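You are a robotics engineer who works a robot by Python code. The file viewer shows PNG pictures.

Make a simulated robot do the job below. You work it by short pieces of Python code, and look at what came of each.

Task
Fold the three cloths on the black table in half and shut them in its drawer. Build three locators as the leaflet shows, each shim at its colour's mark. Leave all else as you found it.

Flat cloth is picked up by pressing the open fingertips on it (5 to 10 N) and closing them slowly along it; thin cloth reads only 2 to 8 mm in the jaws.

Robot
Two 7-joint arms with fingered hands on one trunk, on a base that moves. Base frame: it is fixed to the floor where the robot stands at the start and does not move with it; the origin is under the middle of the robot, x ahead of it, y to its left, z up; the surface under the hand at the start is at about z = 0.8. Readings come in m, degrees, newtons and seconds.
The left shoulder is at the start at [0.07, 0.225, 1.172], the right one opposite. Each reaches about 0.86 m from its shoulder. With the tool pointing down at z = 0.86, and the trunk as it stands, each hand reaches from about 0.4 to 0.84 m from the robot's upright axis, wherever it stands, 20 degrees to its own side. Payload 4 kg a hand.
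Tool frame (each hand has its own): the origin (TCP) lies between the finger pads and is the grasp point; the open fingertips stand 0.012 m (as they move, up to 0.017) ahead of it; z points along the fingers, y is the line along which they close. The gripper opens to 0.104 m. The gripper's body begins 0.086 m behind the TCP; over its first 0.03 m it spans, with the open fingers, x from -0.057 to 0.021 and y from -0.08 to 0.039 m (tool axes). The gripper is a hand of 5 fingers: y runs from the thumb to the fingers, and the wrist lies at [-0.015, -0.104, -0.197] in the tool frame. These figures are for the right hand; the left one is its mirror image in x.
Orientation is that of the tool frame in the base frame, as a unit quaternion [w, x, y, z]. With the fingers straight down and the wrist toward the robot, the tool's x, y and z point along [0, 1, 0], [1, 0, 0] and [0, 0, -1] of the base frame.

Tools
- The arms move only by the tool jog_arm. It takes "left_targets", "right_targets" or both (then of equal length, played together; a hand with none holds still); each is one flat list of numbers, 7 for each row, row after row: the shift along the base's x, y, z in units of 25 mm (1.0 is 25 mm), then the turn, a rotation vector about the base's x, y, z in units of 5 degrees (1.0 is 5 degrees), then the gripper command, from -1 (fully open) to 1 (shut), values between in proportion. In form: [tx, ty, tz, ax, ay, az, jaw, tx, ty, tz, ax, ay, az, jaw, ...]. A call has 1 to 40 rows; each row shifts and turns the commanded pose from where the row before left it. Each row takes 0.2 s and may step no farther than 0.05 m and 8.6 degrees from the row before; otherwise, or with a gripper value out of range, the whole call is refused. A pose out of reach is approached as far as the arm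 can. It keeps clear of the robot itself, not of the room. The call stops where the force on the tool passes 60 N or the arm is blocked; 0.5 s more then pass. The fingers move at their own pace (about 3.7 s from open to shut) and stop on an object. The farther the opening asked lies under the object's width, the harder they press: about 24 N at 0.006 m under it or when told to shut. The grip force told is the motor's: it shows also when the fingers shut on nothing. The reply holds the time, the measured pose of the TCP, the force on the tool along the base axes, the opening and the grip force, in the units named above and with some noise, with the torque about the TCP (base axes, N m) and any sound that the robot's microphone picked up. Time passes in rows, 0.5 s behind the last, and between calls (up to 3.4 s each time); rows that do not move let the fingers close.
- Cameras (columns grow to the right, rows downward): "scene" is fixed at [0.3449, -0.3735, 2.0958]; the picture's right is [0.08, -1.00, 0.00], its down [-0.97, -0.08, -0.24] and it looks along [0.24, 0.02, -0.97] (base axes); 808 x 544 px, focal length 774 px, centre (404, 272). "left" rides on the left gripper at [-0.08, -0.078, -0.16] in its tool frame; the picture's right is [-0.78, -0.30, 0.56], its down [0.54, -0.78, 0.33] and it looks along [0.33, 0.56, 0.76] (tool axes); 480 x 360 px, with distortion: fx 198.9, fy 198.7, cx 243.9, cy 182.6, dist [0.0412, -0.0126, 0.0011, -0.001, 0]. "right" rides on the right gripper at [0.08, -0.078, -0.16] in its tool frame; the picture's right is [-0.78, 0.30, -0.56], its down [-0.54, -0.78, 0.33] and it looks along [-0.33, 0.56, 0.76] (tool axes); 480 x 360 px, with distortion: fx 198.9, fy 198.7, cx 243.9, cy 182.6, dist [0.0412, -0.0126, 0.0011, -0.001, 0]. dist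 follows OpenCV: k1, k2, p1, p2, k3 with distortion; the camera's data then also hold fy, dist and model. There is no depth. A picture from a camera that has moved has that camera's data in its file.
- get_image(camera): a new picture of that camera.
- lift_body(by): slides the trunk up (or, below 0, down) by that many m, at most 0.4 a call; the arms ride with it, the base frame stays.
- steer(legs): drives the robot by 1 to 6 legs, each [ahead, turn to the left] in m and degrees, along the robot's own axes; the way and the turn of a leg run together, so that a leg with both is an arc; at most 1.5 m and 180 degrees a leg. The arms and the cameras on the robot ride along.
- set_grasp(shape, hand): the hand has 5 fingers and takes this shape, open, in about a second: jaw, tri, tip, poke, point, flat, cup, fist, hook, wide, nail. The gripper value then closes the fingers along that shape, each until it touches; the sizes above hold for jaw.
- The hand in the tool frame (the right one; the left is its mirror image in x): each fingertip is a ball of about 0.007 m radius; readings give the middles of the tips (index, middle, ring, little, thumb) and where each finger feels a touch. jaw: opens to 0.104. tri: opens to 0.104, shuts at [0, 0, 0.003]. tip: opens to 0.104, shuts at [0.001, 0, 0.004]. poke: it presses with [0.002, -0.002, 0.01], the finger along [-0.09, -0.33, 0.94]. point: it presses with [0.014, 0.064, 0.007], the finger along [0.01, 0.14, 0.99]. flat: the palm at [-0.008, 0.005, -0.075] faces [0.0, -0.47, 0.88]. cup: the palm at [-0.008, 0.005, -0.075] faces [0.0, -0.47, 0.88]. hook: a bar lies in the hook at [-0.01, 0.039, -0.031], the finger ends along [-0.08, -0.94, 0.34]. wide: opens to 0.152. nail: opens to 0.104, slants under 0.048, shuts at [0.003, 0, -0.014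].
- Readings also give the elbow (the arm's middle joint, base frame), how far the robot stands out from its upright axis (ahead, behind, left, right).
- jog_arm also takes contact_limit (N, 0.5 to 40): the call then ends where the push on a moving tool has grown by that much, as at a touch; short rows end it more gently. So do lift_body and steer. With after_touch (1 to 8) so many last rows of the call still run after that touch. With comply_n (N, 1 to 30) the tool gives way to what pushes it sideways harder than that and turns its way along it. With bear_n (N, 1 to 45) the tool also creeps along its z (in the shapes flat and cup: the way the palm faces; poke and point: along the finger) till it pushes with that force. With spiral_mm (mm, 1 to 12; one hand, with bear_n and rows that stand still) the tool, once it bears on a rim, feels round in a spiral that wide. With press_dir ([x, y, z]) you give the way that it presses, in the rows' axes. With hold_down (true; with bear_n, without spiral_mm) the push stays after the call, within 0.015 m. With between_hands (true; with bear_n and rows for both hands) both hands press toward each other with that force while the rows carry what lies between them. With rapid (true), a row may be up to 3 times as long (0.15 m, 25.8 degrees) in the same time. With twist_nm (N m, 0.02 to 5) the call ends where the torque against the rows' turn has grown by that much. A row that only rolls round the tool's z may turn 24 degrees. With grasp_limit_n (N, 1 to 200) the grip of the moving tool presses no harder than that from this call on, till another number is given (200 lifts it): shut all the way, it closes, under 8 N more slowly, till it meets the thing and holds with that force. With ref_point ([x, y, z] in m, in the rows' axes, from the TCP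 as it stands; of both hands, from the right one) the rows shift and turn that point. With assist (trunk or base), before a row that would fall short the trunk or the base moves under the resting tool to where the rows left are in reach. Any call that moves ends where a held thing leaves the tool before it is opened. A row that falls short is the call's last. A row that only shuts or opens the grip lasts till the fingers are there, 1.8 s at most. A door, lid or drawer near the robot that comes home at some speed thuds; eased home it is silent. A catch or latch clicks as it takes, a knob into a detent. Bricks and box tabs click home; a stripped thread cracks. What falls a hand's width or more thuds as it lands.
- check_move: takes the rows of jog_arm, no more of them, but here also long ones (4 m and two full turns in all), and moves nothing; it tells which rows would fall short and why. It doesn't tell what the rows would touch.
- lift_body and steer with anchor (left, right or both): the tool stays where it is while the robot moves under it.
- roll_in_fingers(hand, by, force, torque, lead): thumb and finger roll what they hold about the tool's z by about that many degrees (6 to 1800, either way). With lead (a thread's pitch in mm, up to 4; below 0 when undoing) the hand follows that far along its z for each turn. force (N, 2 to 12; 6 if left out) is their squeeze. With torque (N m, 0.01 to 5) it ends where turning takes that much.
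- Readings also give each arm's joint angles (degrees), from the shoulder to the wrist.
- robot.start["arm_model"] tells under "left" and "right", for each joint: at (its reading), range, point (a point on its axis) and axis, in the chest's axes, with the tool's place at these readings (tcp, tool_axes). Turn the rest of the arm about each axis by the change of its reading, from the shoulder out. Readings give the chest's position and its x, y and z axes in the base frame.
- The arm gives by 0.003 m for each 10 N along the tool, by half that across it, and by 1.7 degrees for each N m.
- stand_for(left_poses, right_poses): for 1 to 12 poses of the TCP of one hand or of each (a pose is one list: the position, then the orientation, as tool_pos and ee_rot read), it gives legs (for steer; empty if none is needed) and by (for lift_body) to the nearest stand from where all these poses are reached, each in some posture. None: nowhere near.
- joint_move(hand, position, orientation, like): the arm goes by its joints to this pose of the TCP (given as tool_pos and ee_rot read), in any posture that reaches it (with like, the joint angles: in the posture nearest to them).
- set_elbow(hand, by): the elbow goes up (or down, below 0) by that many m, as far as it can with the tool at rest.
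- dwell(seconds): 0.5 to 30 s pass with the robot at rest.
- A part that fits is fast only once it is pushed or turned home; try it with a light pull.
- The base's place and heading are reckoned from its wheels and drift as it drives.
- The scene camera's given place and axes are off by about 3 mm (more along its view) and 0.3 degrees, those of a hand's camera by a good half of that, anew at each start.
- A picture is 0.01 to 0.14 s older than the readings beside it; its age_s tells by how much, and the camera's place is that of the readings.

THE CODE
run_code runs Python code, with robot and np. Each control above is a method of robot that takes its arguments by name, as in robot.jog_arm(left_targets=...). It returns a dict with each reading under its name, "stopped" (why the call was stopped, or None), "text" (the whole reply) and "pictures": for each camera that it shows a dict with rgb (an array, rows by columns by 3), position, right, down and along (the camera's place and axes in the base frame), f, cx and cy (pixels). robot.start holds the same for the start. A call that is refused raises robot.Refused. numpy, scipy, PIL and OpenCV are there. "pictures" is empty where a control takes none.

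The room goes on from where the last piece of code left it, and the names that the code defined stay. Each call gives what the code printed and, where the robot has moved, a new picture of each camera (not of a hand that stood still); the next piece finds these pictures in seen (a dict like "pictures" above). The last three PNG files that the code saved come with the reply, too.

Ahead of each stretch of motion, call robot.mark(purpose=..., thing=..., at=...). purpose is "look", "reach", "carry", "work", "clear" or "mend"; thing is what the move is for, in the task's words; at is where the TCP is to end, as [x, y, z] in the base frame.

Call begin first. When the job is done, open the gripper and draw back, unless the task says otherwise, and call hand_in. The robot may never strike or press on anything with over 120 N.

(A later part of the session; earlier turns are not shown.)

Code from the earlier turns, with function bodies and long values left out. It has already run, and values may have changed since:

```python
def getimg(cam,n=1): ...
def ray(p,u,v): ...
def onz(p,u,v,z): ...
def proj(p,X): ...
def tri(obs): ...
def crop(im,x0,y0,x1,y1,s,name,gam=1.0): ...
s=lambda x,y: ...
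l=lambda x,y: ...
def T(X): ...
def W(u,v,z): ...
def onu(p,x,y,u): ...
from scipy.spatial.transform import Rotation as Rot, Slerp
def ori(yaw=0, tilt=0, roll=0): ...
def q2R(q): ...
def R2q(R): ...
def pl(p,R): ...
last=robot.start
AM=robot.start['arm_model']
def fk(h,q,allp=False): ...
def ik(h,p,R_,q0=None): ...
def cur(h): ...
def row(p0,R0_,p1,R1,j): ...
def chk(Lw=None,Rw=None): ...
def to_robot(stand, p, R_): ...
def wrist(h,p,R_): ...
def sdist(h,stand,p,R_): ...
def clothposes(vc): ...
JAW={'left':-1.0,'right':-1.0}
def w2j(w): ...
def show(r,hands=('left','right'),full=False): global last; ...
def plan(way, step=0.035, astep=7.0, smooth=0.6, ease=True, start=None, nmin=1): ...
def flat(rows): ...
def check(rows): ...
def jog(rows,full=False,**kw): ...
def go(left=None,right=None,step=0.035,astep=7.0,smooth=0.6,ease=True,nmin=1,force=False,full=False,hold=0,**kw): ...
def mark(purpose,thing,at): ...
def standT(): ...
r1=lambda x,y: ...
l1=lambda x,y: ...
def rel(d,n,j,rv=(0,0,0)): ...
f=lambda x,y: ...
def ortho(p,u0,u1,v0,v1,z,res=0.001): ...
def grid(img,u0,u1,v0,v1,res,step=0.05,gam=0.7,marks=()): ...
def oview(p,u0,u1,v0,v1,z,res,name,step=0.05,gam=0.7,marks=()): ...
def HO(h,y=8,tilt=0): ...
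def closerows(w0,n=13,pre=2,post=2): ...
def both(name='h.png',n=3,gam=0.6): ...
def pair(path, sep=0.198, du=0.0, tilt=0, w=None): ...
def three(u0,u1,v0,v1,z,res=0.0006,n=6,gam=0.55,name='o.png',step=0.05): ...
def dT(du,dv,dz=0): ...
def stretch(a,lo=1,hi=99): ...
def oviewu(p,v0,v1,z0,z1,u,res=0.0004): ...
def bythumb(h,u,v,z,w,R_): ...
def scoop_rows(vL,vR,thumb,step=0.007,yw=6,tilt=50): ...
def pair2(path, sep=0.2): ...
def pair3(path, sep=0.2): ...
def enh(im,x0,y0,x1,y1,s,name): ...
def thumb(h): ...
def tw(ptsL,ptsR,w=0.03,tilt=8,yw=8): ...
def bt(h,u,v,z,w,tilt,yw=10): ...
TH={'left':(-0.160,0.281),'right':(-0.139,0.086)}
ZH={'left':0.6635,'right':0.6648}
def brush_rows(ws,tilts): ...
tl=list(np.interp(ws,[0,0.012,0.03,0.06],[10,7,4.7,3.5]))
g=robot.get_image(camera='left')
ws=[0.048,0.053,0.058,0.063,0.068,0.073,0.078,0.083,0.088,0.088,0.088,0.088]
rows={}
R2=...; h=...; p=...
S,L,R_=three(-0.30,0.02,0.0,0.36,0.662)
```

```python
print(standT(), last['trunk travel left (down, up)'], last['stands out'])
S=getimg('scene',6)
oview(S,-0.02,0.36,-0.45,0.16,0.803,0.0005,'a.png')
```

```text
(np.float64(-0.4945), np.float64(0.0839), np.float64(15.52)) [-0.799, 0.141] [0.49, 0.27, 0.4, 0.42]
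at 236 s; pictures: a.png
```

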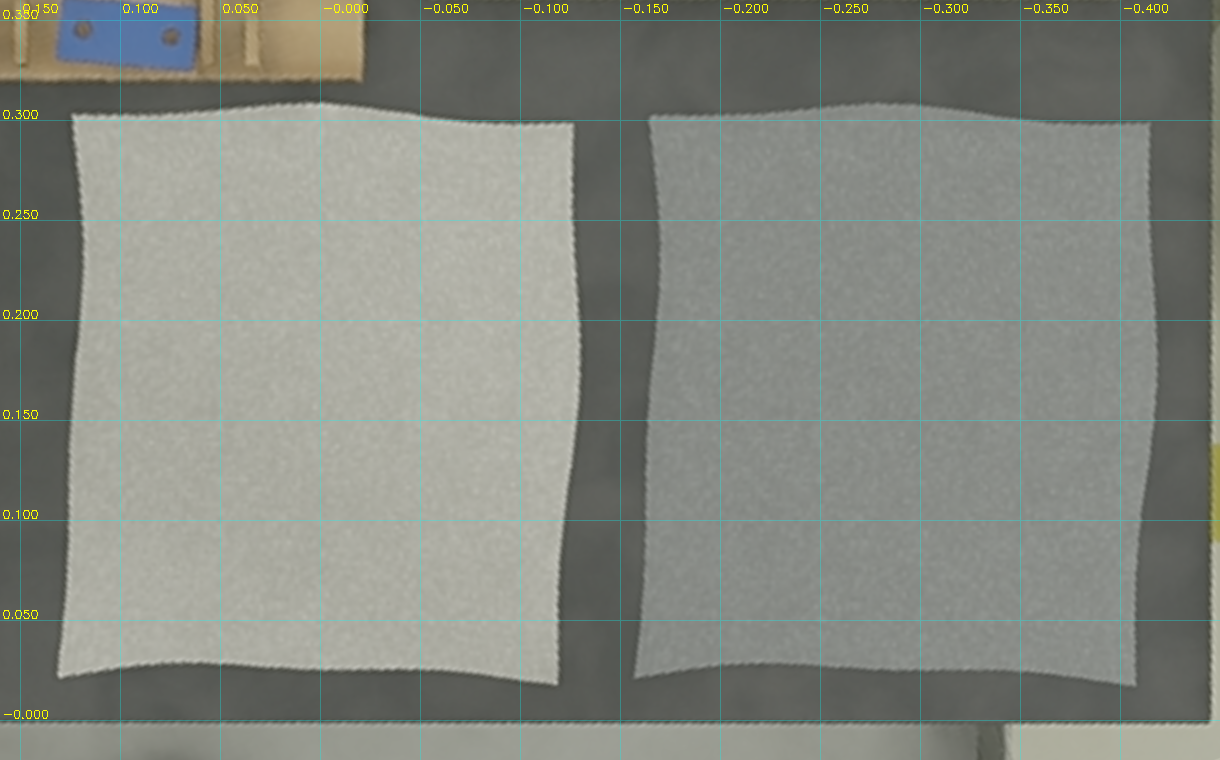

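```python
print(last['chest position'],last['chest axes'],last['robot x, y, heading'],AM['right']['range'])
st=standT(); LIFT=0.13
cp,cR=to_robot((*st,LIFT),np.array(last['chest position']),Rot.from_matrix(np.array(last['chest axes']).T))
print(cp,cR.as_rotvec(degrees=True))
def chestT(stand,p,R_):
    p,R_=to_robot(stand,p,R_); return cR.inv().apply(p-cp),cR.inv()*R_
p,R2=cur('right'); print(chestT((*st,LIFT),p,R2)[0],fk('right',last['right_joint angles'])[0])
def cloth_seq(vc,vd):
    S_={}
    for h,sg in (('left',1),('right',-1)):
        v=vc+sg*0.1; d=vd+sg*0.1
        s=[bythumb(h,0.078,v,0.812,0.094,HO(h,6,20))[:2],bythumb(h,0.016,v,0.812,0.094,HO(h,6,20))[:2]]
        s+=[bythumb(h,u,v,z,w,HO(h,6,50))[:2] for u,z,w in [(-0.075,0.755,0.094),(0.006,0.741,0.094),(-0.023,0.793,0)]]
        s+=[(W(u,vv,z),HO(h,y,t)) for u,vv,z,t,y in [(0.02,v,1.0,22,7),(0.01,v,1.08,15,7),(-0.055,(v+d)/2,1.07,12,8),(-0.1,d,0.97,4,8),(-0.2,d,0.93,0,8),(-0.12,d,0.86,10,8),(-0.045,d,0.778,20,8),(-0.15,d,0.68,8,8)]]
        S_[h]=s
    return S_
def test(stand,S_):
    out=[]
    for h in S_:
        q=np.array(last[h+'_joint angles']); e=[]; ds=[]
        for p,R2 in S_[h]:
            a,b=chestT(stand,p,R2); q,ep,er=ik(h,a,b,q); e.append(round(ep+er,0)); ds.append(round(sdist(h,stand,p,R2),2))
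        out.append((h,[int(x) for x in e],min(ds),max(ds)))
    return out
for stand in [(-0.4945,0.084,-8,0.13),(-0.4945,0.084,-8,0.18),(-0.4945,0.084,0,0.16),(-0.4945,0.084,-18,0.16),(-0.48,0.0,-12,0.15)]:
    print('white',stand,test(stand,cloth_seq(0.012,-0.01)))
for stand in [(-0.4945,0.084,-30,0.13),(-0.47,0.0,-22,0.13),(-0.48,0.0,-12,0.15),(-0.47,-0.08,-15,0.15),(-0.48,-0.15,-10,0.15)]:
    print('grey',stand,test(stand,cloth_seq(-0.276,-0.177)))
```

```text
[-0.0741, 0.0002, 1.304] [[1.0, -0.0005, 0.0], [0.0005, 1.0, 0.0], [0.0, 0.0, 1.0]] [-0.0728, -0.0008, -0.1] [[-66.0, 170.0], [-23.0, 147.0], [-147.0, 147.0], [2.0, 144.0], [-164.0, 164.0], [-115.0, 115.0], [-172.0, 172.0]]
[-0.0013  0.001   1.174 ] [0.     0.     0.0713]
[ 0.384  -0.0981 -0.6325] [ 0.384  -0.0979 -0.6326]
white (-0.4945, 0.084, -8, 0.13) [('left', [0, 0, 0, 0, 0, 0, 0, 0, 0, 0, 0, 0, 0], np.float64(0.26), np.float64(0.54)), ('right', [0, 0, 0, 0, 0, 0, 0, 0, 0, 16, 0, 0, 0], np.float64(0.23), np.float64(0.55))]
white (-0.4945, 0.084, -8, 0.18) [('left', [0, 0, 0, 0, 0, 0, 0, 0, 0, 0, 0, 0, 0], np.float64(0.28), np.float64(0.58)), ('right', [0, 0, 0, 0, 0, 0, 0, 0, 0, 0, 0, 0, 0], np.float64(0.27), np.float64(0.59))]
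white (-0.4945, 0.084, 0, 0.16) [('left', [0, 0, 0, 0, 0, 0, 0, 0, 0, 0, 0, 0, 0], np.float64(0.3), np.float64(0.58)), ('right', [0, 0, 0, 0, 0, 0, 0, 3, 0, 11, 0, 0, 0], np.float64(0.24), np.float64(0.56))]
white (-0.4945, 0.084, -18, 0.16) [('left', [0, 0, 0, 0, 0, 0, 0, 13, 0, 0, 0, 0, 0], np.float64(0.23), np.float64(0.55)), ('right', [0, 0, 0, 0, 0, 0, 0, 0, 0, 0, 0, 0, 0], np.float64(0.28), np.float64(0.6))]
white (-0.48, 0.0, -12, 0.15) [('left', [0, 0, 0, 0, 0, 0, 3, 41, 12, 26, 0, 0, 0], np.float64(0.2), np.float64(0.53)), ('right', [0, 0, 0, 0, 0, 0, 0, 0, 0, 0, 0, 0, 0], np.float64(0.27), np.float64(0.58))]
grey (-0.4945, 0.084, -30, 0.13) [('left', [0, 0, 0, 0, 0, 0, 0, 0, 0, 0, 0, 0, 0], np.float64(0.34), np.float64(0.63)), ('right', [14, 25, 24, 11, 18, 0, 0, 0, 0, 0, 0, 0, 0], np.float64(0.34), np.float64(0.66))]
grey (-0.47, 0.0, -22, 0.13) [('left', [0, 0, 0, 0, 0, 0, 0, 0, 0, 0, 0, 0, 0], np.float64(0.29), np.float64(0.59)), ('right', [0, 0, 0, 4, 0, 0, 0, 0, 0, 0, 0, 0, 0], np.float64(0.27), np.float64(0.59))]
grey (-0.48, 0.0, -12, 0.15) [('left', [0, 0, 0, 0, 0, 0, 0, 0, 0, 0, 0, 0, 0], np.float64(0.33), np.float64(0.63)), ('right', [0, 0, 0, 4, 0, 0, 0, 0, 0, 0, 0, 0, 0], np.float64(0.26), np.float64(0.59))]
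grey (-0.47, -0.08, -15, 0.15) [('left', [0, 0, 0, 0, 0, 0, 0, 0, 0, 0, 0, 0, 0], np.float64(0.26), np.float64(0.58)), ('right', [0, 0, 0, 0, 0, 0, 0, 0, 0, 0, 0, 0, 0], np.float64(0.25), np.float64(0.57))]
grey (-0.48, -0.15, -10, 0.15) [('left', [0, 0, 0, 0, 0, 0, 0, 2, 0, 15, 0, 0, 0], np.float64(0.23), np.float64(0.57)), ('right', [0, 0, 0, 0, 0, 0, 0, 0, 0, 0, 0, 0, 0], np.float64(0.26), np.float64(0.56))]
at 236 s; pictures: none, as the robot has not moved
```

```python
for stand in [(-0.515,0.083,-9,0.13),(-0.52,0.083,-10,0.13)]:
    print('white',stand,test(stand,cloth_seq(0.012,-0.01)))
mark('clear','brown cloth',W(-0.11,0.184,0.86))
way={}
for h,sg in (('left',1),('right',-1)):
    p,R2=cur(h); t=T(p)
    way[h]=[(W(t[0],t[1],0.70),R2,None),(W(-0.118,0.184+sg*0.097,0.78),HO(h,9,8),0.08),(W(-0.10,0.17+sg*0.10,0.865),HO(h,8,15),0.07)]
r=go(**way,step=0.025)
S=getimg('scene',6); oview(S,-0.3,0.02,-0.1,0.4,0.662,0.0005,'a.png'); both()
```

```text
white (-0.515, 0.083, -9, 0.13) [('left', [0, 0, 0, 0, 0, 0, 0, 0, 0, 0, 0, 0, 0], np.float64(0.27), np.float64(0.55)), ('right', [0, 0, 0, 0, 0, 0, 0, 0, 0, 0, 0, 0, 0], np.float64(0.25), np.float64(0.56))]
white (-0.52, 0.083, -10, 0.13) [('left', [0, 0, 0, 0, 0, 0, 0, 0, 0, 0, 0, 0, 0], np.float64(0.27), np.float64(0.55)), ('right', [0, 0, 0, 0, 0, 0, 0, 0, 0, 0, 0, 0, 0], np.float64(0.26), np.float64(0.57))]
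t 238.0 stopped: None
  left T [-0.1013  0.2701  0.8653] F [-0.8, -0.4, -1.2] M [0.08, -0.24, -0.04] w 0.0706 grip 0.0 q [-0.9, 27.7, -39.9, 117.9, -2.7, -51.1, 29.7]
  right T [-0.1     0.0699  0.8655] F [0.8, 0.6, -0.5] M [-0.04, 0.22, -0.15] w 0.0676 grip 0.0 q [21.1, 39.7, -81.1, 124.5, -25.7, -87.8, 90.7]
  | left joints allow a turn about the tool's z of: [280.0, -50.0]
  | right joints allow a turn about the tool's z of: [80.0, -110.0]
at 238 s; pictures: scene, right, left, a.png, h.png
```

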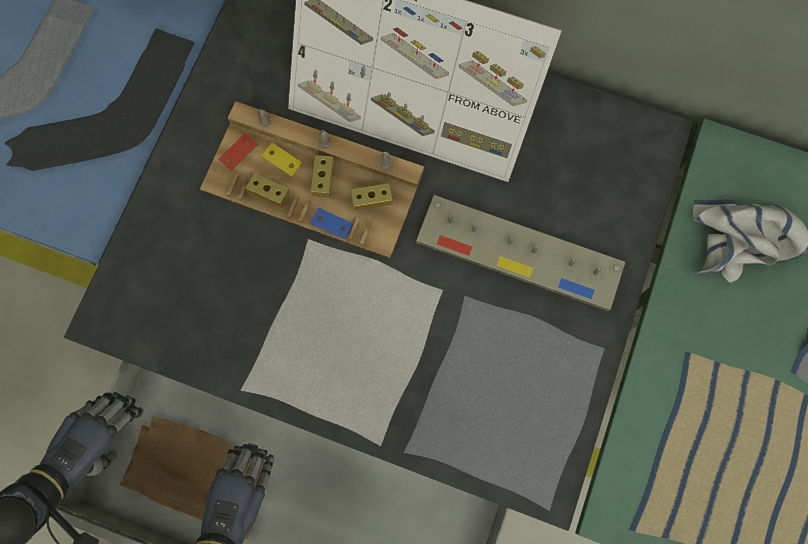

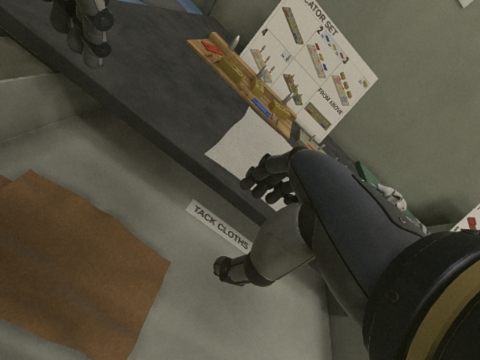

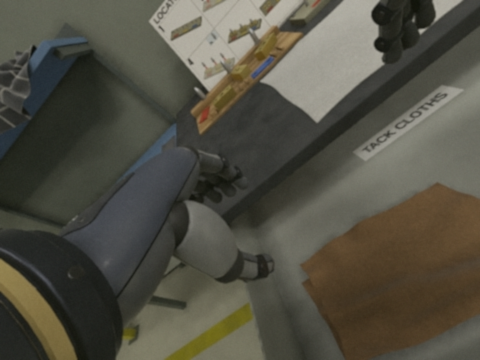

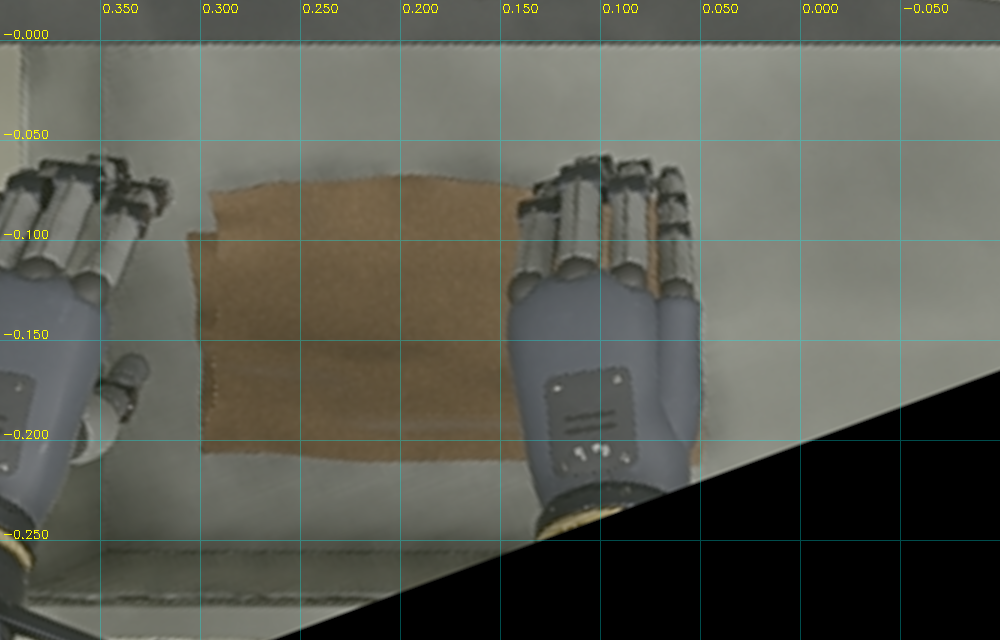

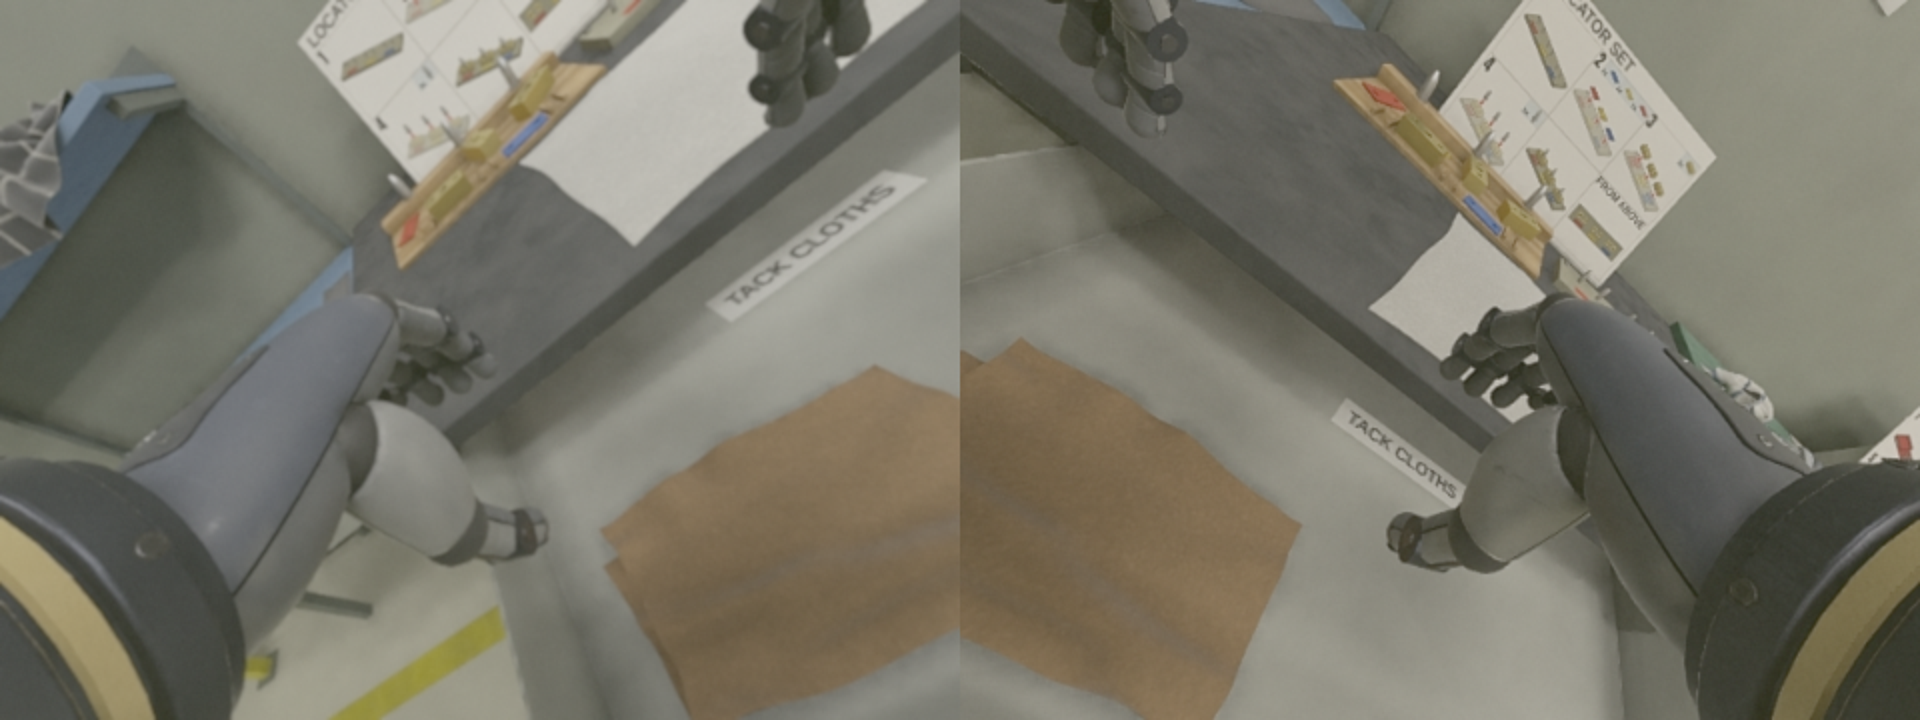

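```python
VC=0.012
mark('reach','white cloth',W(0.12,VC,0.83))
r=robot.steer(legs=[[-0.022,-25.0]]); show(r); print(standT())
way={h:[bythumb(h,0.02,VC+sg*0.103,0.855,0.08,HO(h,7,18)),bythumb(h,0.076,VC+sg*0.103,0.835,0.085,HO(h,7,20)),bythumb(h,0.078,VC+sg*0.103,0.8155,0.085,HO(h,7,20))] for h,sg in (('left',1),('right',-1))}
r=go(**way,step=0.025,astep=6)
print(thumb('left'),thumb('right'))
S,L,R_=three(-0.06,0.2,-0.16,0.18,0.803)
```

```text
t 239.8 stopped: None
  left T [-0.0797  0.0832  0.8643] F [-1.2, 0.4, -1.2] M [-0.21, -0.29, -0.06] w 0.0718 grip 0.1 q [-0.9, 27.6, -39.9, 117.7, -2.6, -51.0, 29.6]
  right T [-0.1644 -0.0979  0.8647] F [0.1, 0.7, 0.4] M [0.0, 0.08, -0.07] w 0.0676 grip 0.1 q [21.0, 39.6, -81.0, 124.4, -25.8, -87.7, 90.7]
(np.float64(-0.5145), np.float64(0.0844), np.float64(-9.78))
t 243.0 stopped: None
  left T [0.1235 0.1097 0.8351] F [-0.8, -0.1, 0.1] M [0.03, -0.15, 0.03] w 0.086 grip 0.0 q [18.0, 12.1, -32.2, 81.3, -18.9, -45.0, 47.6]
  right T [ 0.1234 -0.0848  0.8347] F [-1.1, 0.6, 1.6] M [0.05, 0.19, -0.12] w 0.0823 grip 0.1 q [46.7, 21.8, -77.5, 69.3, -2.7, -32.5, 70.8]
  | left joints allow a turn about the tool's z of: [60.0, -40.0]
  | right joints allow a turn about the tool's z of: [110.0, -90.0]
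[0.0778 0.115  0.8148] [ 0.0774 -0.0908  0.8152]
at 243 s; pictures: scene, right, left, o.png
```

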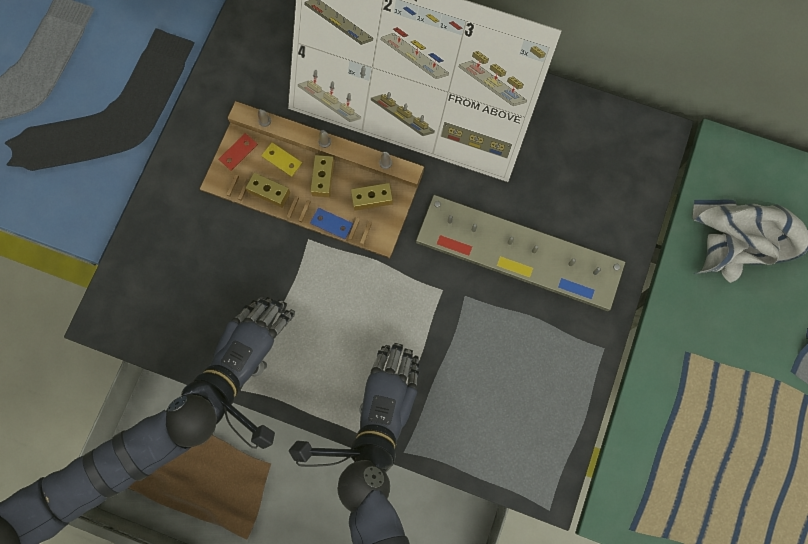

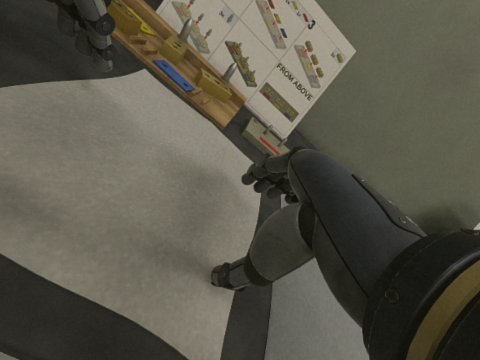

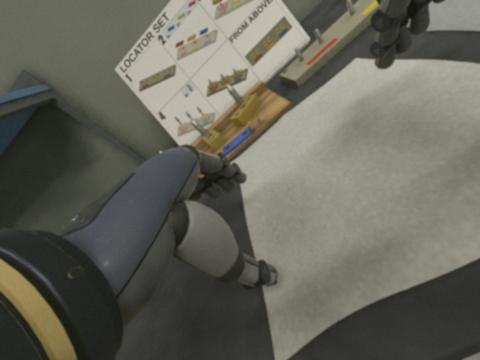

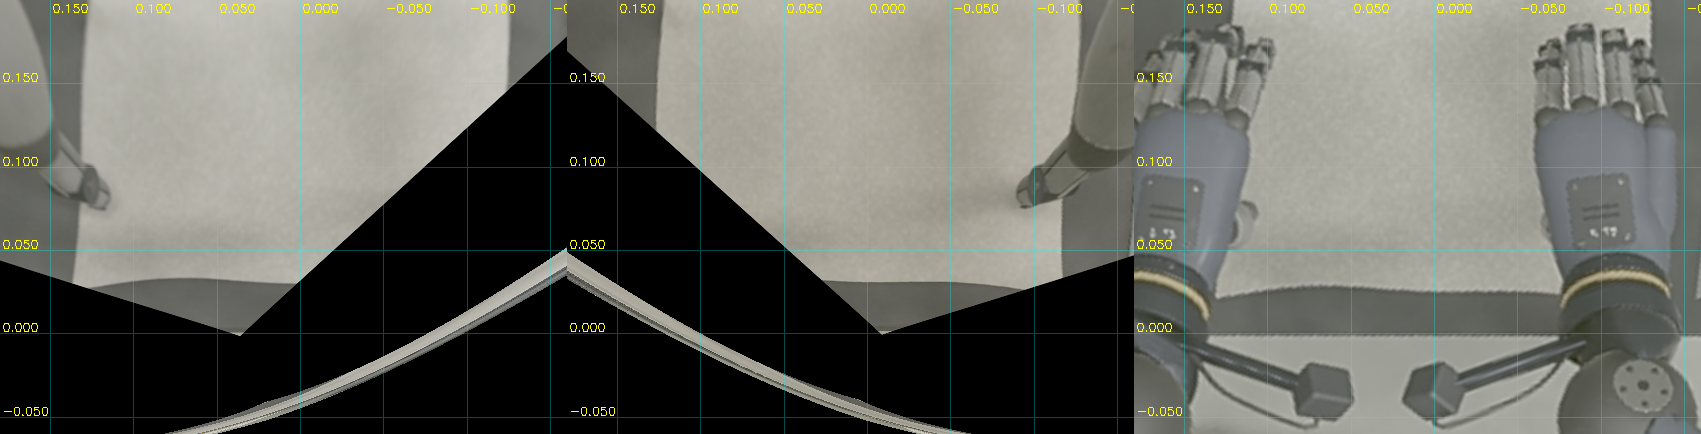

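```python
mark('work','white cloth',W(0.06,VC,0.83))
rows={h:rel([0,0,-0.004],2,JAW[h])+rel([0,0,0],2,JAW[h])+rel(dT(-0.004,0,0),1,JAW[h])+rel(dT(-0.054,0,0),7,JAW[h])+rel(dT(-0.004,0,0),1,JAW[h]) for h in ('left','right')}
r=jog(rows,bear_n=5,press_dir=[0,0,-1])
print(thumb('left'),thumb('right'))
S,L,R_=three(-0.06,0.32,-0.16,0.18,0.803); both()
```

```text
t 246.1 stopped: None
  left T [0.0626 0.1094 0.8293] F [2.0, 0.4, 5.9] M [0.22, -0.16, -0.27] w 0.0851 grip 0.2 q [8.3, 12.7, -31.9, 91.9, -24.3, -47.7, 49.0]
  right T [ 0.0624 -0.0844  0.8293] F [3.1, 0.2, 5.8] M [0.17, 0.69, -0.14] w 0.0837 grip 0.0 q [39.2, 28.2, -74.8, 83.3, -9.1, -38.8, 72.6]
  | left joints allow a turn about the tool's z of: [70.0, -40.0]
  | right joints allow a turn about the tool's z of: [120.0, -330.0]
[0.0151 0.1151 0.81  ] [ 0.0141 -0.0906  0.8092]
at 247 s; pictures: scene, right, left, o.png, h.png
```

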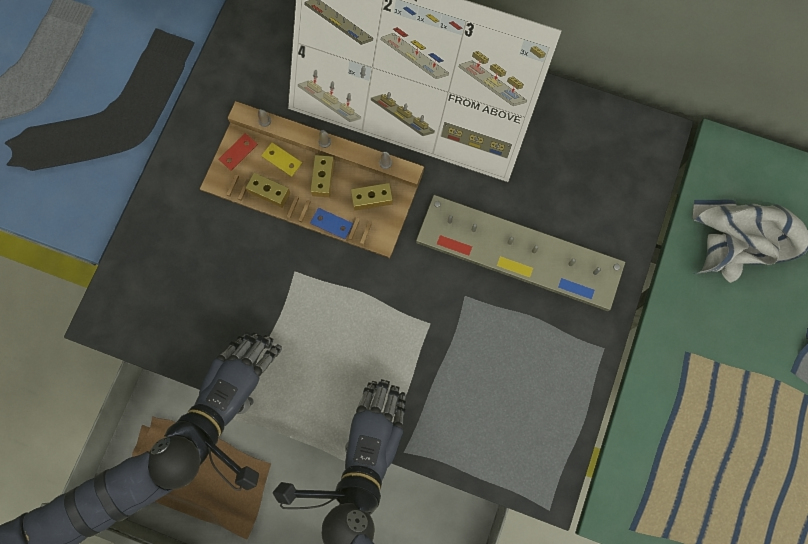

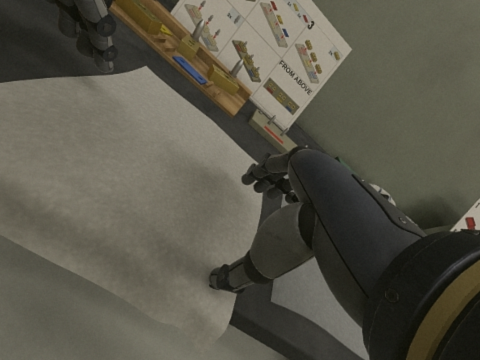

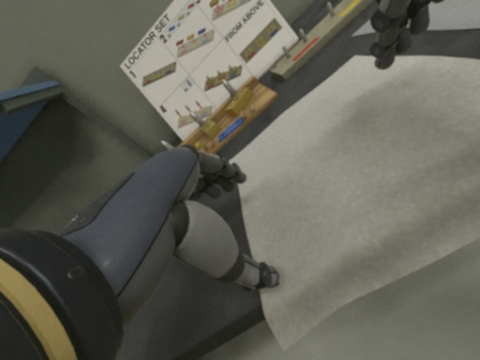

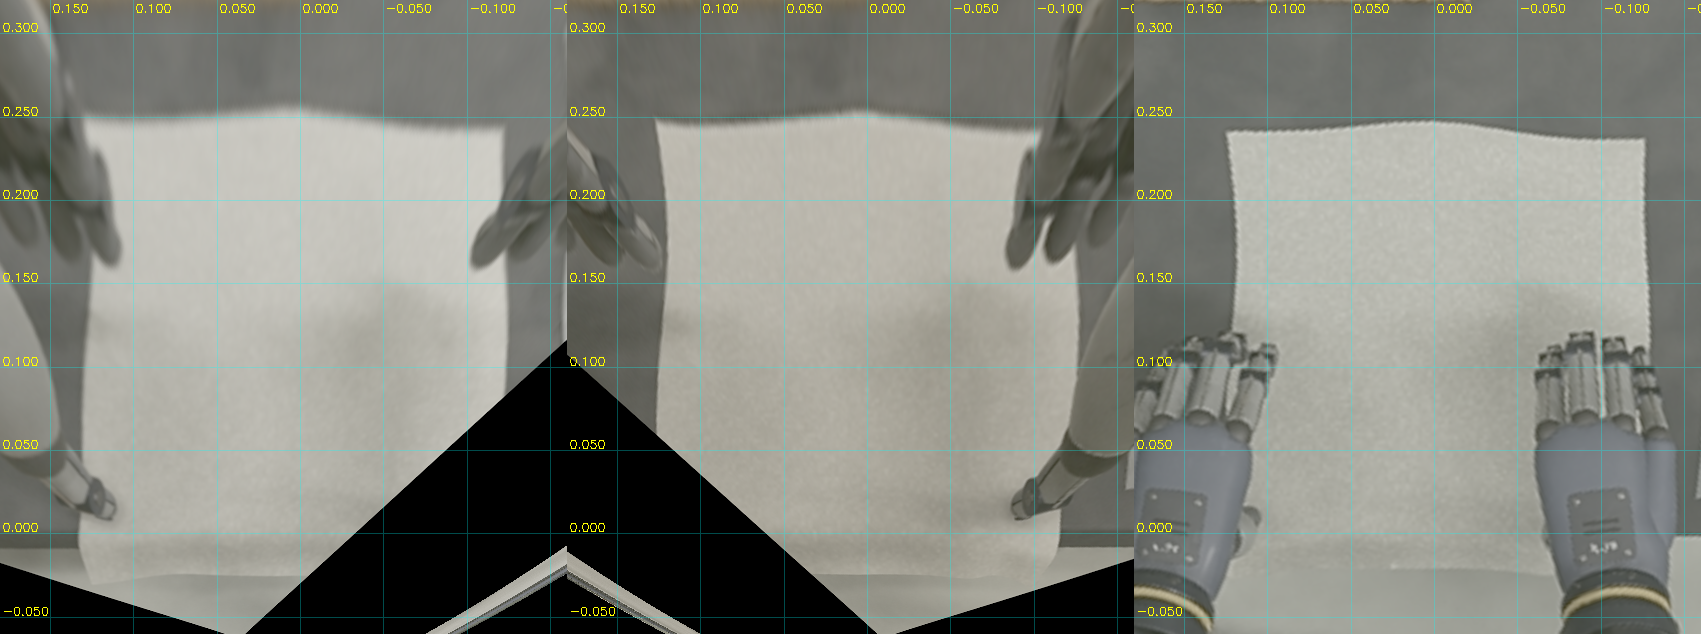

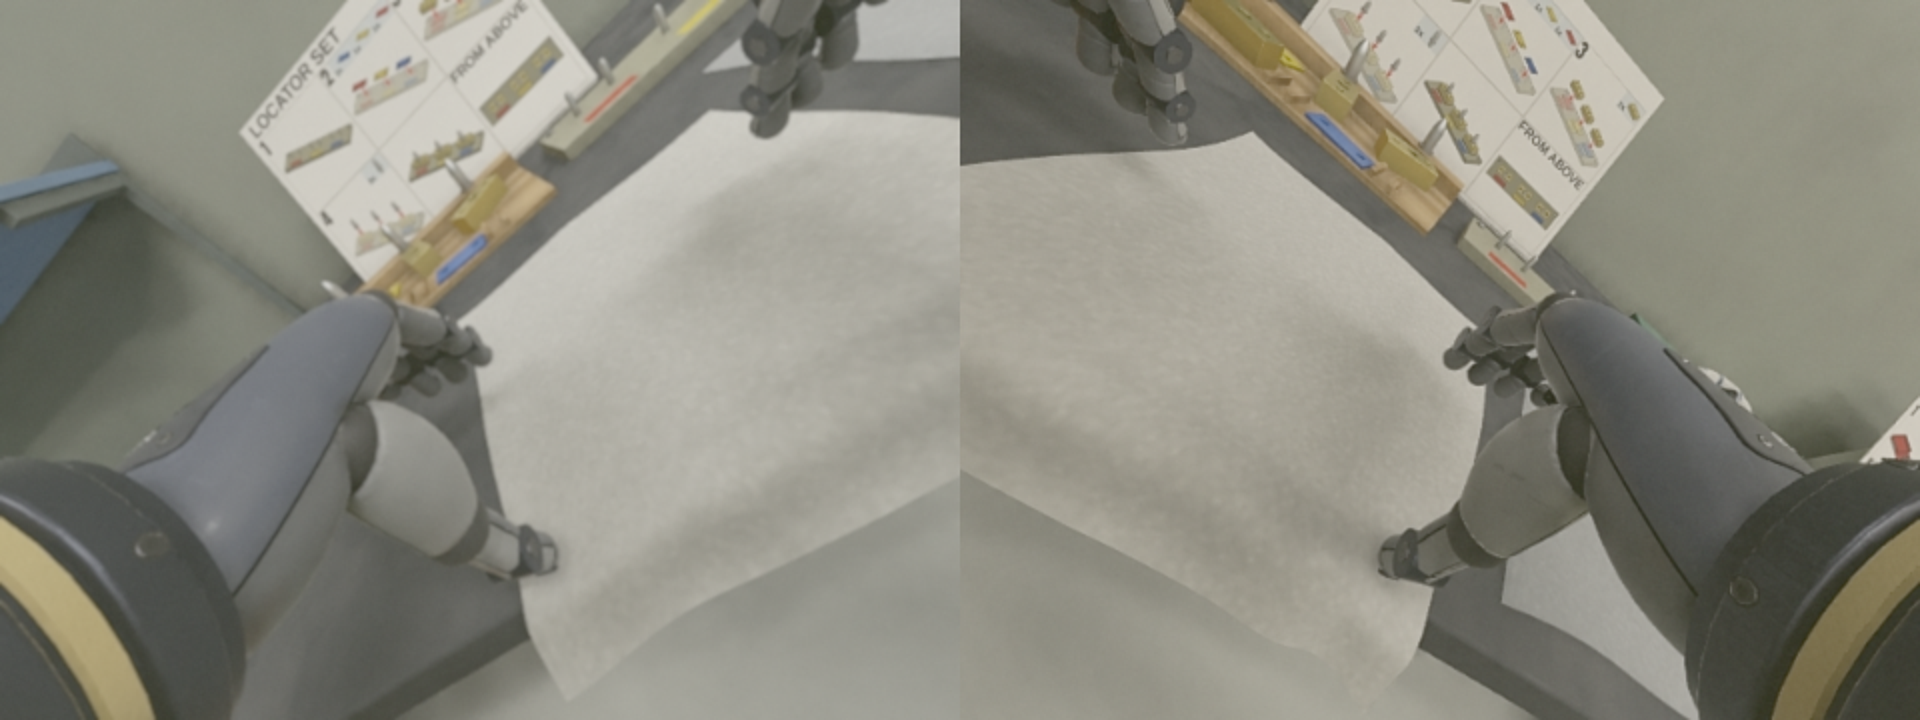

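```python
enh(L,240,280,380,360,8,'a.png'); enh(R_,100,280,260,360,8,'b.png'); enh(S,220,390,400,490,7,'c.png')
```

```text
at 247 s; pictures: a.png, b.png, c.png
```

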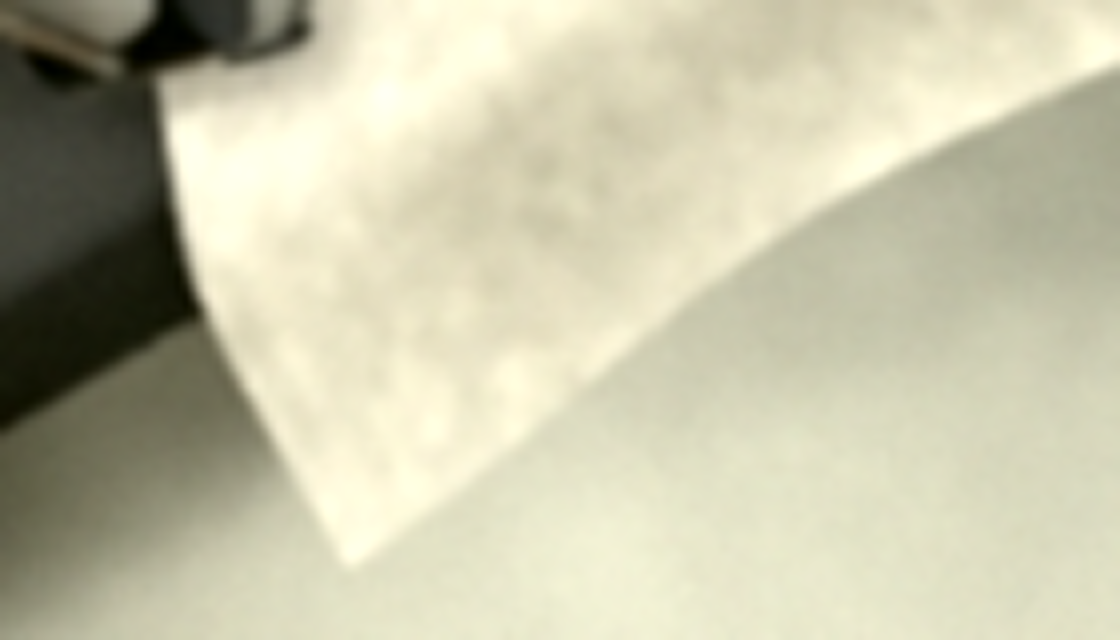

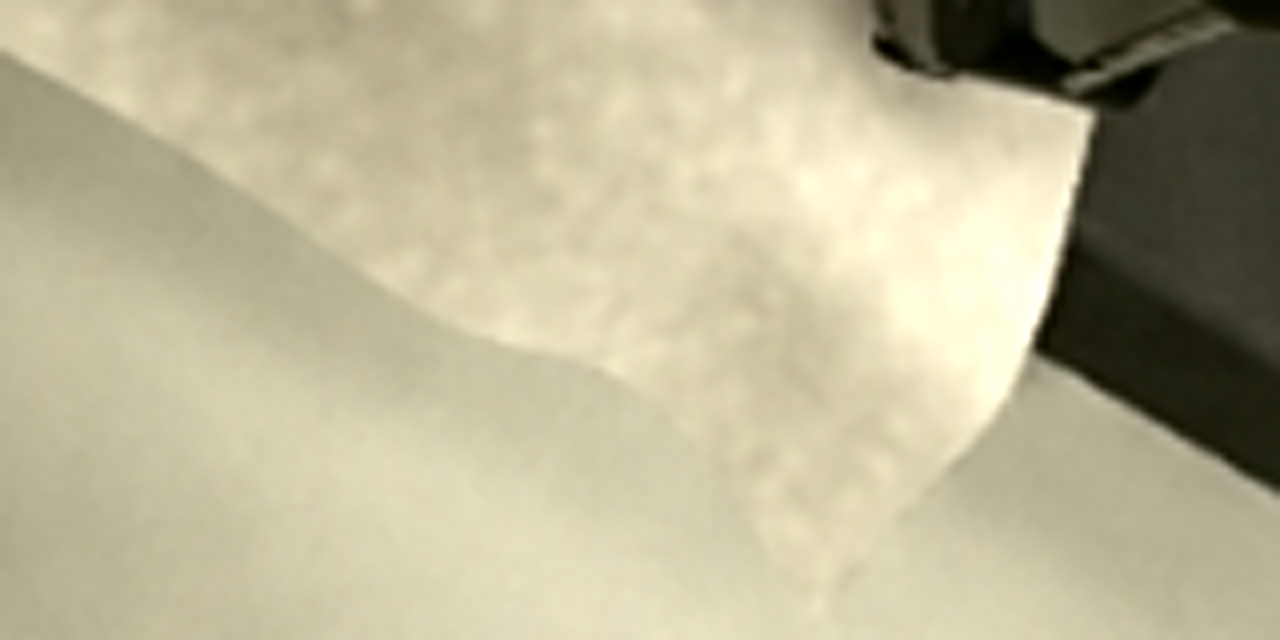

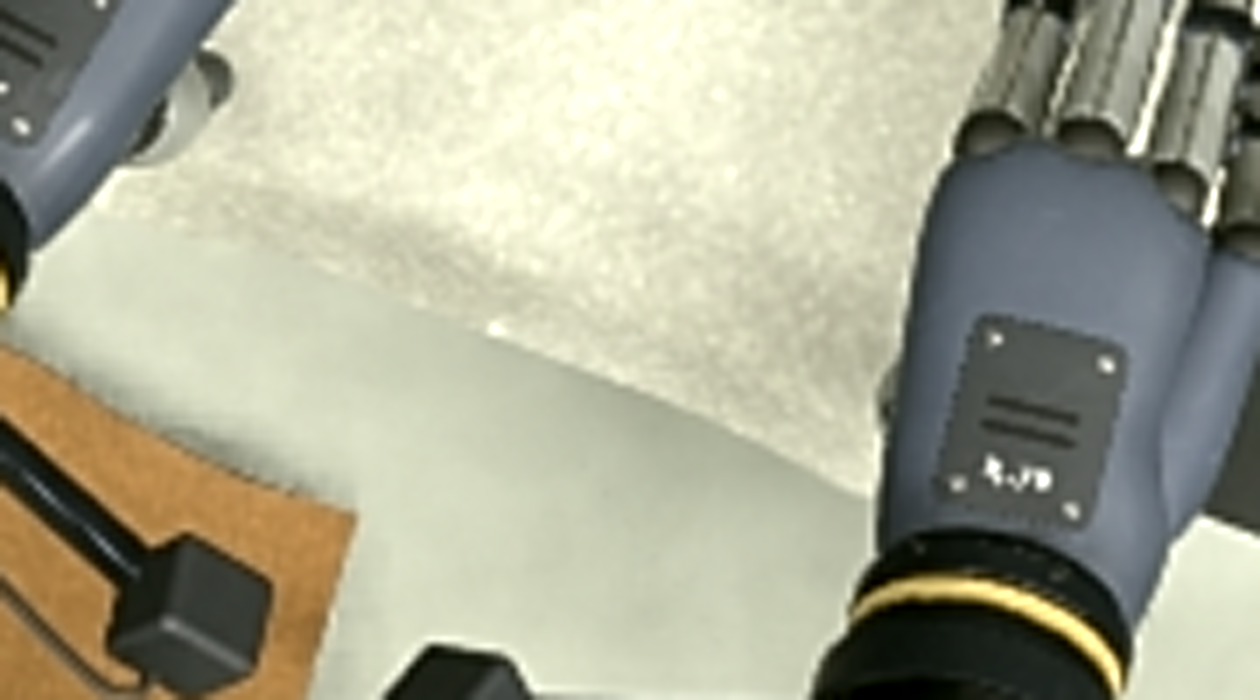

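```python
def onv(p,x,y,v):
    o,d=ray(p,x,y); a=T(o); b=T(o+d)-a; return a+b*(v-a[1])/b[1]
for v in (0.135,0.137,0.139): print('L corner',onv(L,240+350/8-0.5,280+568/8-0.5,v))
for v in (-0.111,-0.113,-0.116): print('R corner',onv(R_,100+815/8-0.5,280+612/8-0.5,v))
print('table top edge R',T(onz(R_,100+1200/8,280+325/8,0.802)),'bottom',T(onz(R_,100+1200/8,280+445/8,0.778)))
print('table top edge L',T(onz(L,240+50/8,280+272/8,0.802)),'bottom',T(onz(L,240+50/8,280+402/8,0.778)))
print(T(L['position']),T(R_['position']))
```

```text
L corner [-0.0247  0.135   0.7843]
L corner [-0.0235  0.137   0.7805]
L corner [-0.0224  0.139   0.7767]
R corner [-0.0259 -0.111   0.78  ]
R corner [-0.0248 -0.113   0.7762]
R corner [-0.0232 -0.116   0.7704]
table top edge R [ 0.0023 -0.1345  0.802 ] bottom [ 0.0031 -0.1548  0.778 ]
table top edge L [0.002  0.1499 0.802 ] bottom [0.0022 0.1693 0.778 ]
[-0.0748  0.0462  0.9533] [-0.074  -0.0209  0.9542]
at 247 s; pictures: none, as the robot has not moved
```

```python
VC=0.0105
mark('reach','white cloth',W(-0.018,VC,0.80))
def under(VC):
    way={}
    for h,sg in (('left',1),('right',-1)):
        t0=thumb(h); v=VC+sg*0.104
        way[h]=[bythumb(h,t0[0]-0.003,t0[1],0.826,0.088,HO(h,7,22)),bythumb(h,-0.045,v,0.818,0.094,HO(h,6,34)),bythumb(h,-0.068,v,0.775,0.094,HO(h,6,47)),bythumb(h,-0.045,v,0.742,0.094,HO(h,6,50)),bythumb(h,0.004,v,0.741,0.094,HO(h,6,50))]
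    return way
r=go(**under(VC),step=0.016,astep=5,smooth=0.5)
print(thumb('left'),thumb('right')); both()
```

```text
t 250.1 stopped: None
  left T [0.0348 0.1113 0.7804] F [-1.6, 1.5, -0.7] M [-0.2, -0.21, -0.28] w 0.0936 grip 0.1 q [3.2, 12.2, -42.5, 69.8, -100.4, -45.2, 123.6]
  right T [ 0.0345 -0.0906  0.7811] F [-2.5, 1.4, 2.3] M [-0.14, 0.37, -0.06] w 0.0929 grip 0.0 q [21.1, 21.5, -68.6, 63.6, -95.2, -42.5, 139.5]
  | left joints allow a turn about the tool's z of: [310.0, -60.0]
  | right joints allow a turn about the tool's z of: [110.0, -130.0]
[0.0013 0.1149 0.7367] [ 0.0013 -0.0943  0.7376]
at 250 s; pictures: scene, right, left, h.png
```

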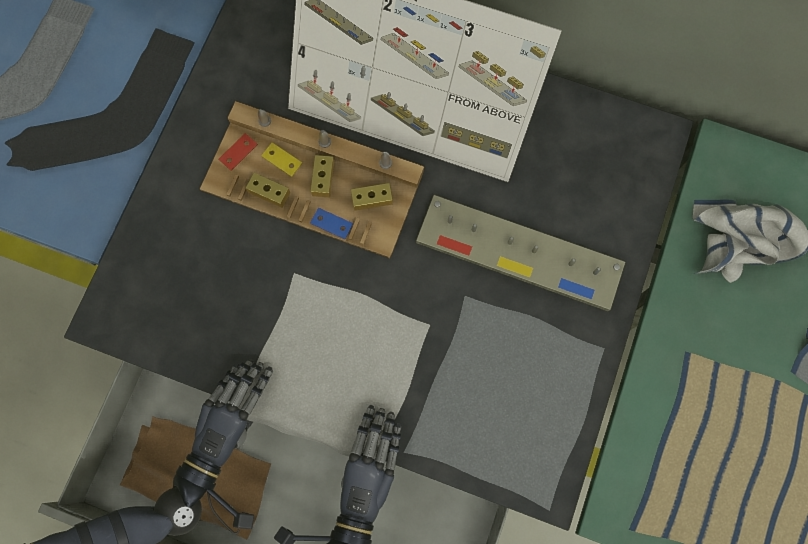

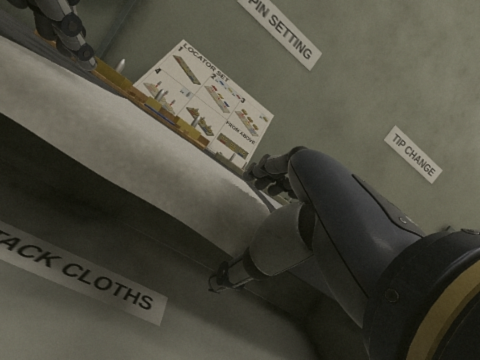

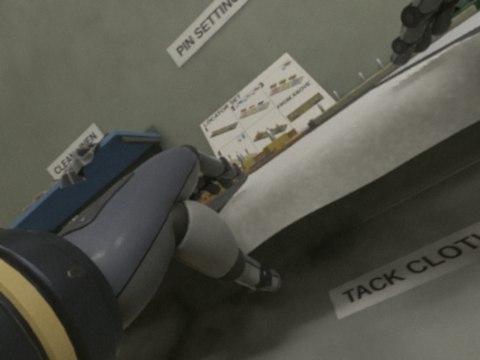

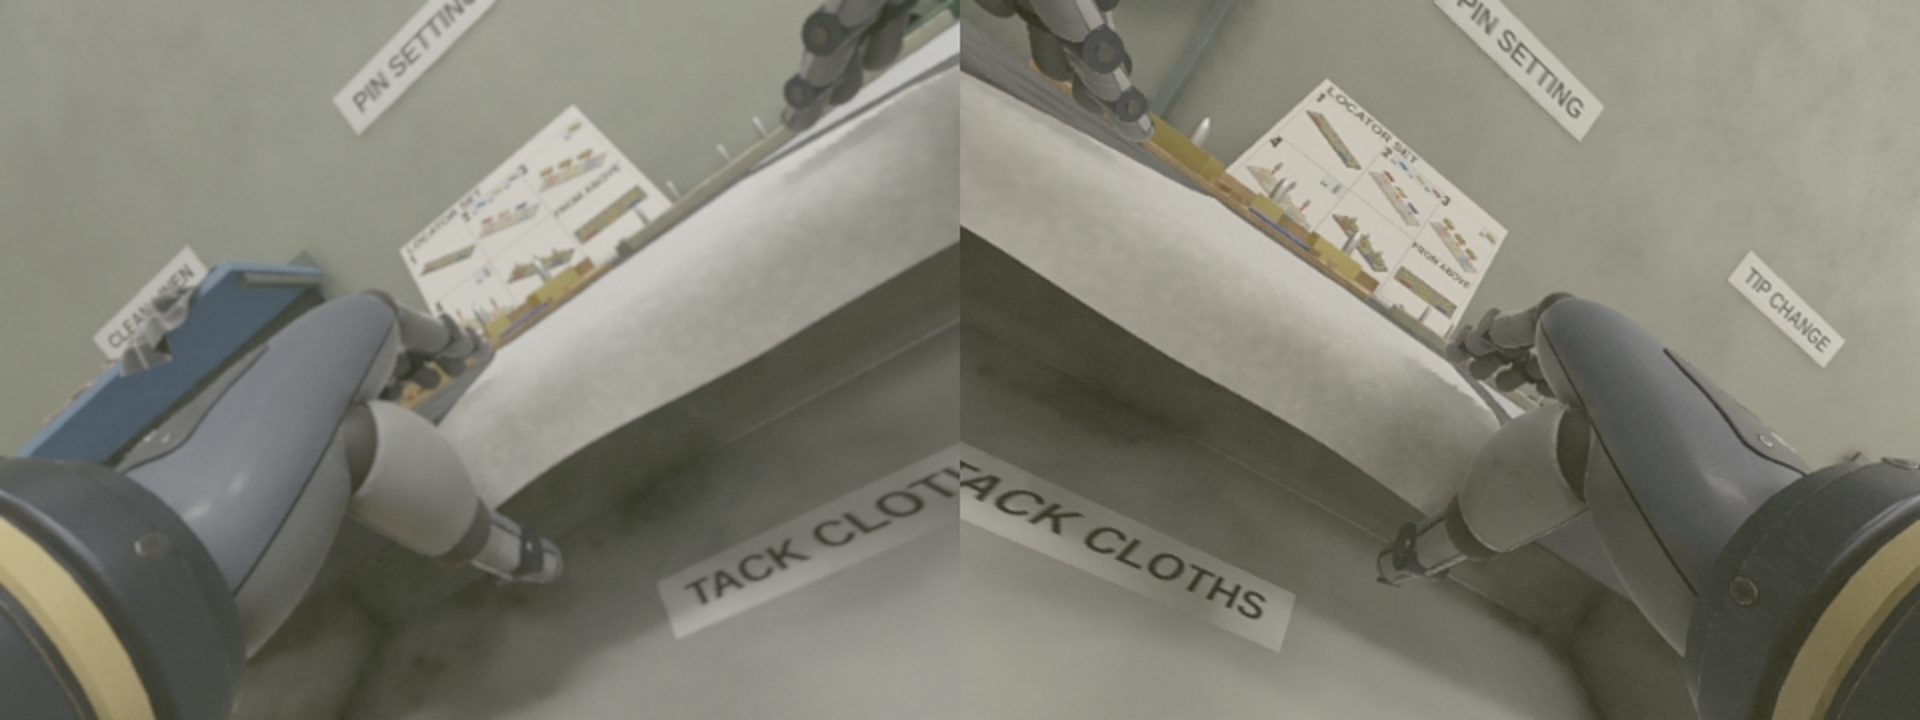

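```python
def scoop(VC):
    pts=[(0.004,0.755,0.07),(-0.006,0.770,0.045),(-0.017,0.781,0.028),(-0.024,0.79,0.01),(-0.023,0.793,0)]
    way={h:[bythumb(h,u,VC+sg*(0.1+(w/2+0.007)*0.067),z,w,HO(h,6,50)) for u,z,w in pts] for h,sg in (('left',1),('right',-1))}
    return way
w=scoop(VC); print([T(x[0]) for x in w['left']])
rows=plan(w,0.003,7,0.6,True); print(len(rows['left']),np.round([x[6] for x in rows['left']],2))
r=go(**w,step=0.003,hold=4)
print([l for l in r['text'].split('\n') if 'touch' in l]); print(thumb('left'),thumb('right')); both()
```

```text
[array([0.0286, 0.1107, 0.7891]), array([0.0106, 0.1107, 0.7945]), array([-0.0059,  0.1107,  0.799 ]), array([-0.0186,  0.1107,  0.8011]), array([-0.0208,  0.1107,  0.8003])]
23 [-0.75 -0.64 -0.52 -0.39 -0.3  -0.23 -0.15 -0.08 -0.01  0.07  0.14  0.19  0.25  0.31  0.36  0.42  0.47  0.55  0.63  0.71  0.78  0.91  1.  ]
t 256.0 stopped: None
  left T [-0.0209  0.1111  0.8006] F [-0.9, 1.8, 0.2] M [-0.05, -0.11, -0.37] w 0.0025 grip 24.1 q [-5.4, 14.5, -42.6, 81.8, -99.8, -47.6, 117.6]
  right T [-0.0204 -0.0904  0.801 ] F [-0.3, 0.5, 1.8] M [0.17, 0.51, 0.01] w 0.0 grip 23.8 q [13.7, 28.4, -66.5, 78.8, -91.6, -44.3, 130.3]
  | left_mean force: [-0.73, 1.74, 0.39]
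  | right_mean force: [-0.49, 0.7, 1.59]
  | left joints allow a turn about the tool's z of: [50.0, -60.0]
  | right joints allow a turn about the tool's z of: [130.0, -290.0]
[]
[-0.0211  0.1096  0.8007] [-0.0212 -0.0894  0.7964]
at 257 s; pictures: scene, right, left, h.png
```

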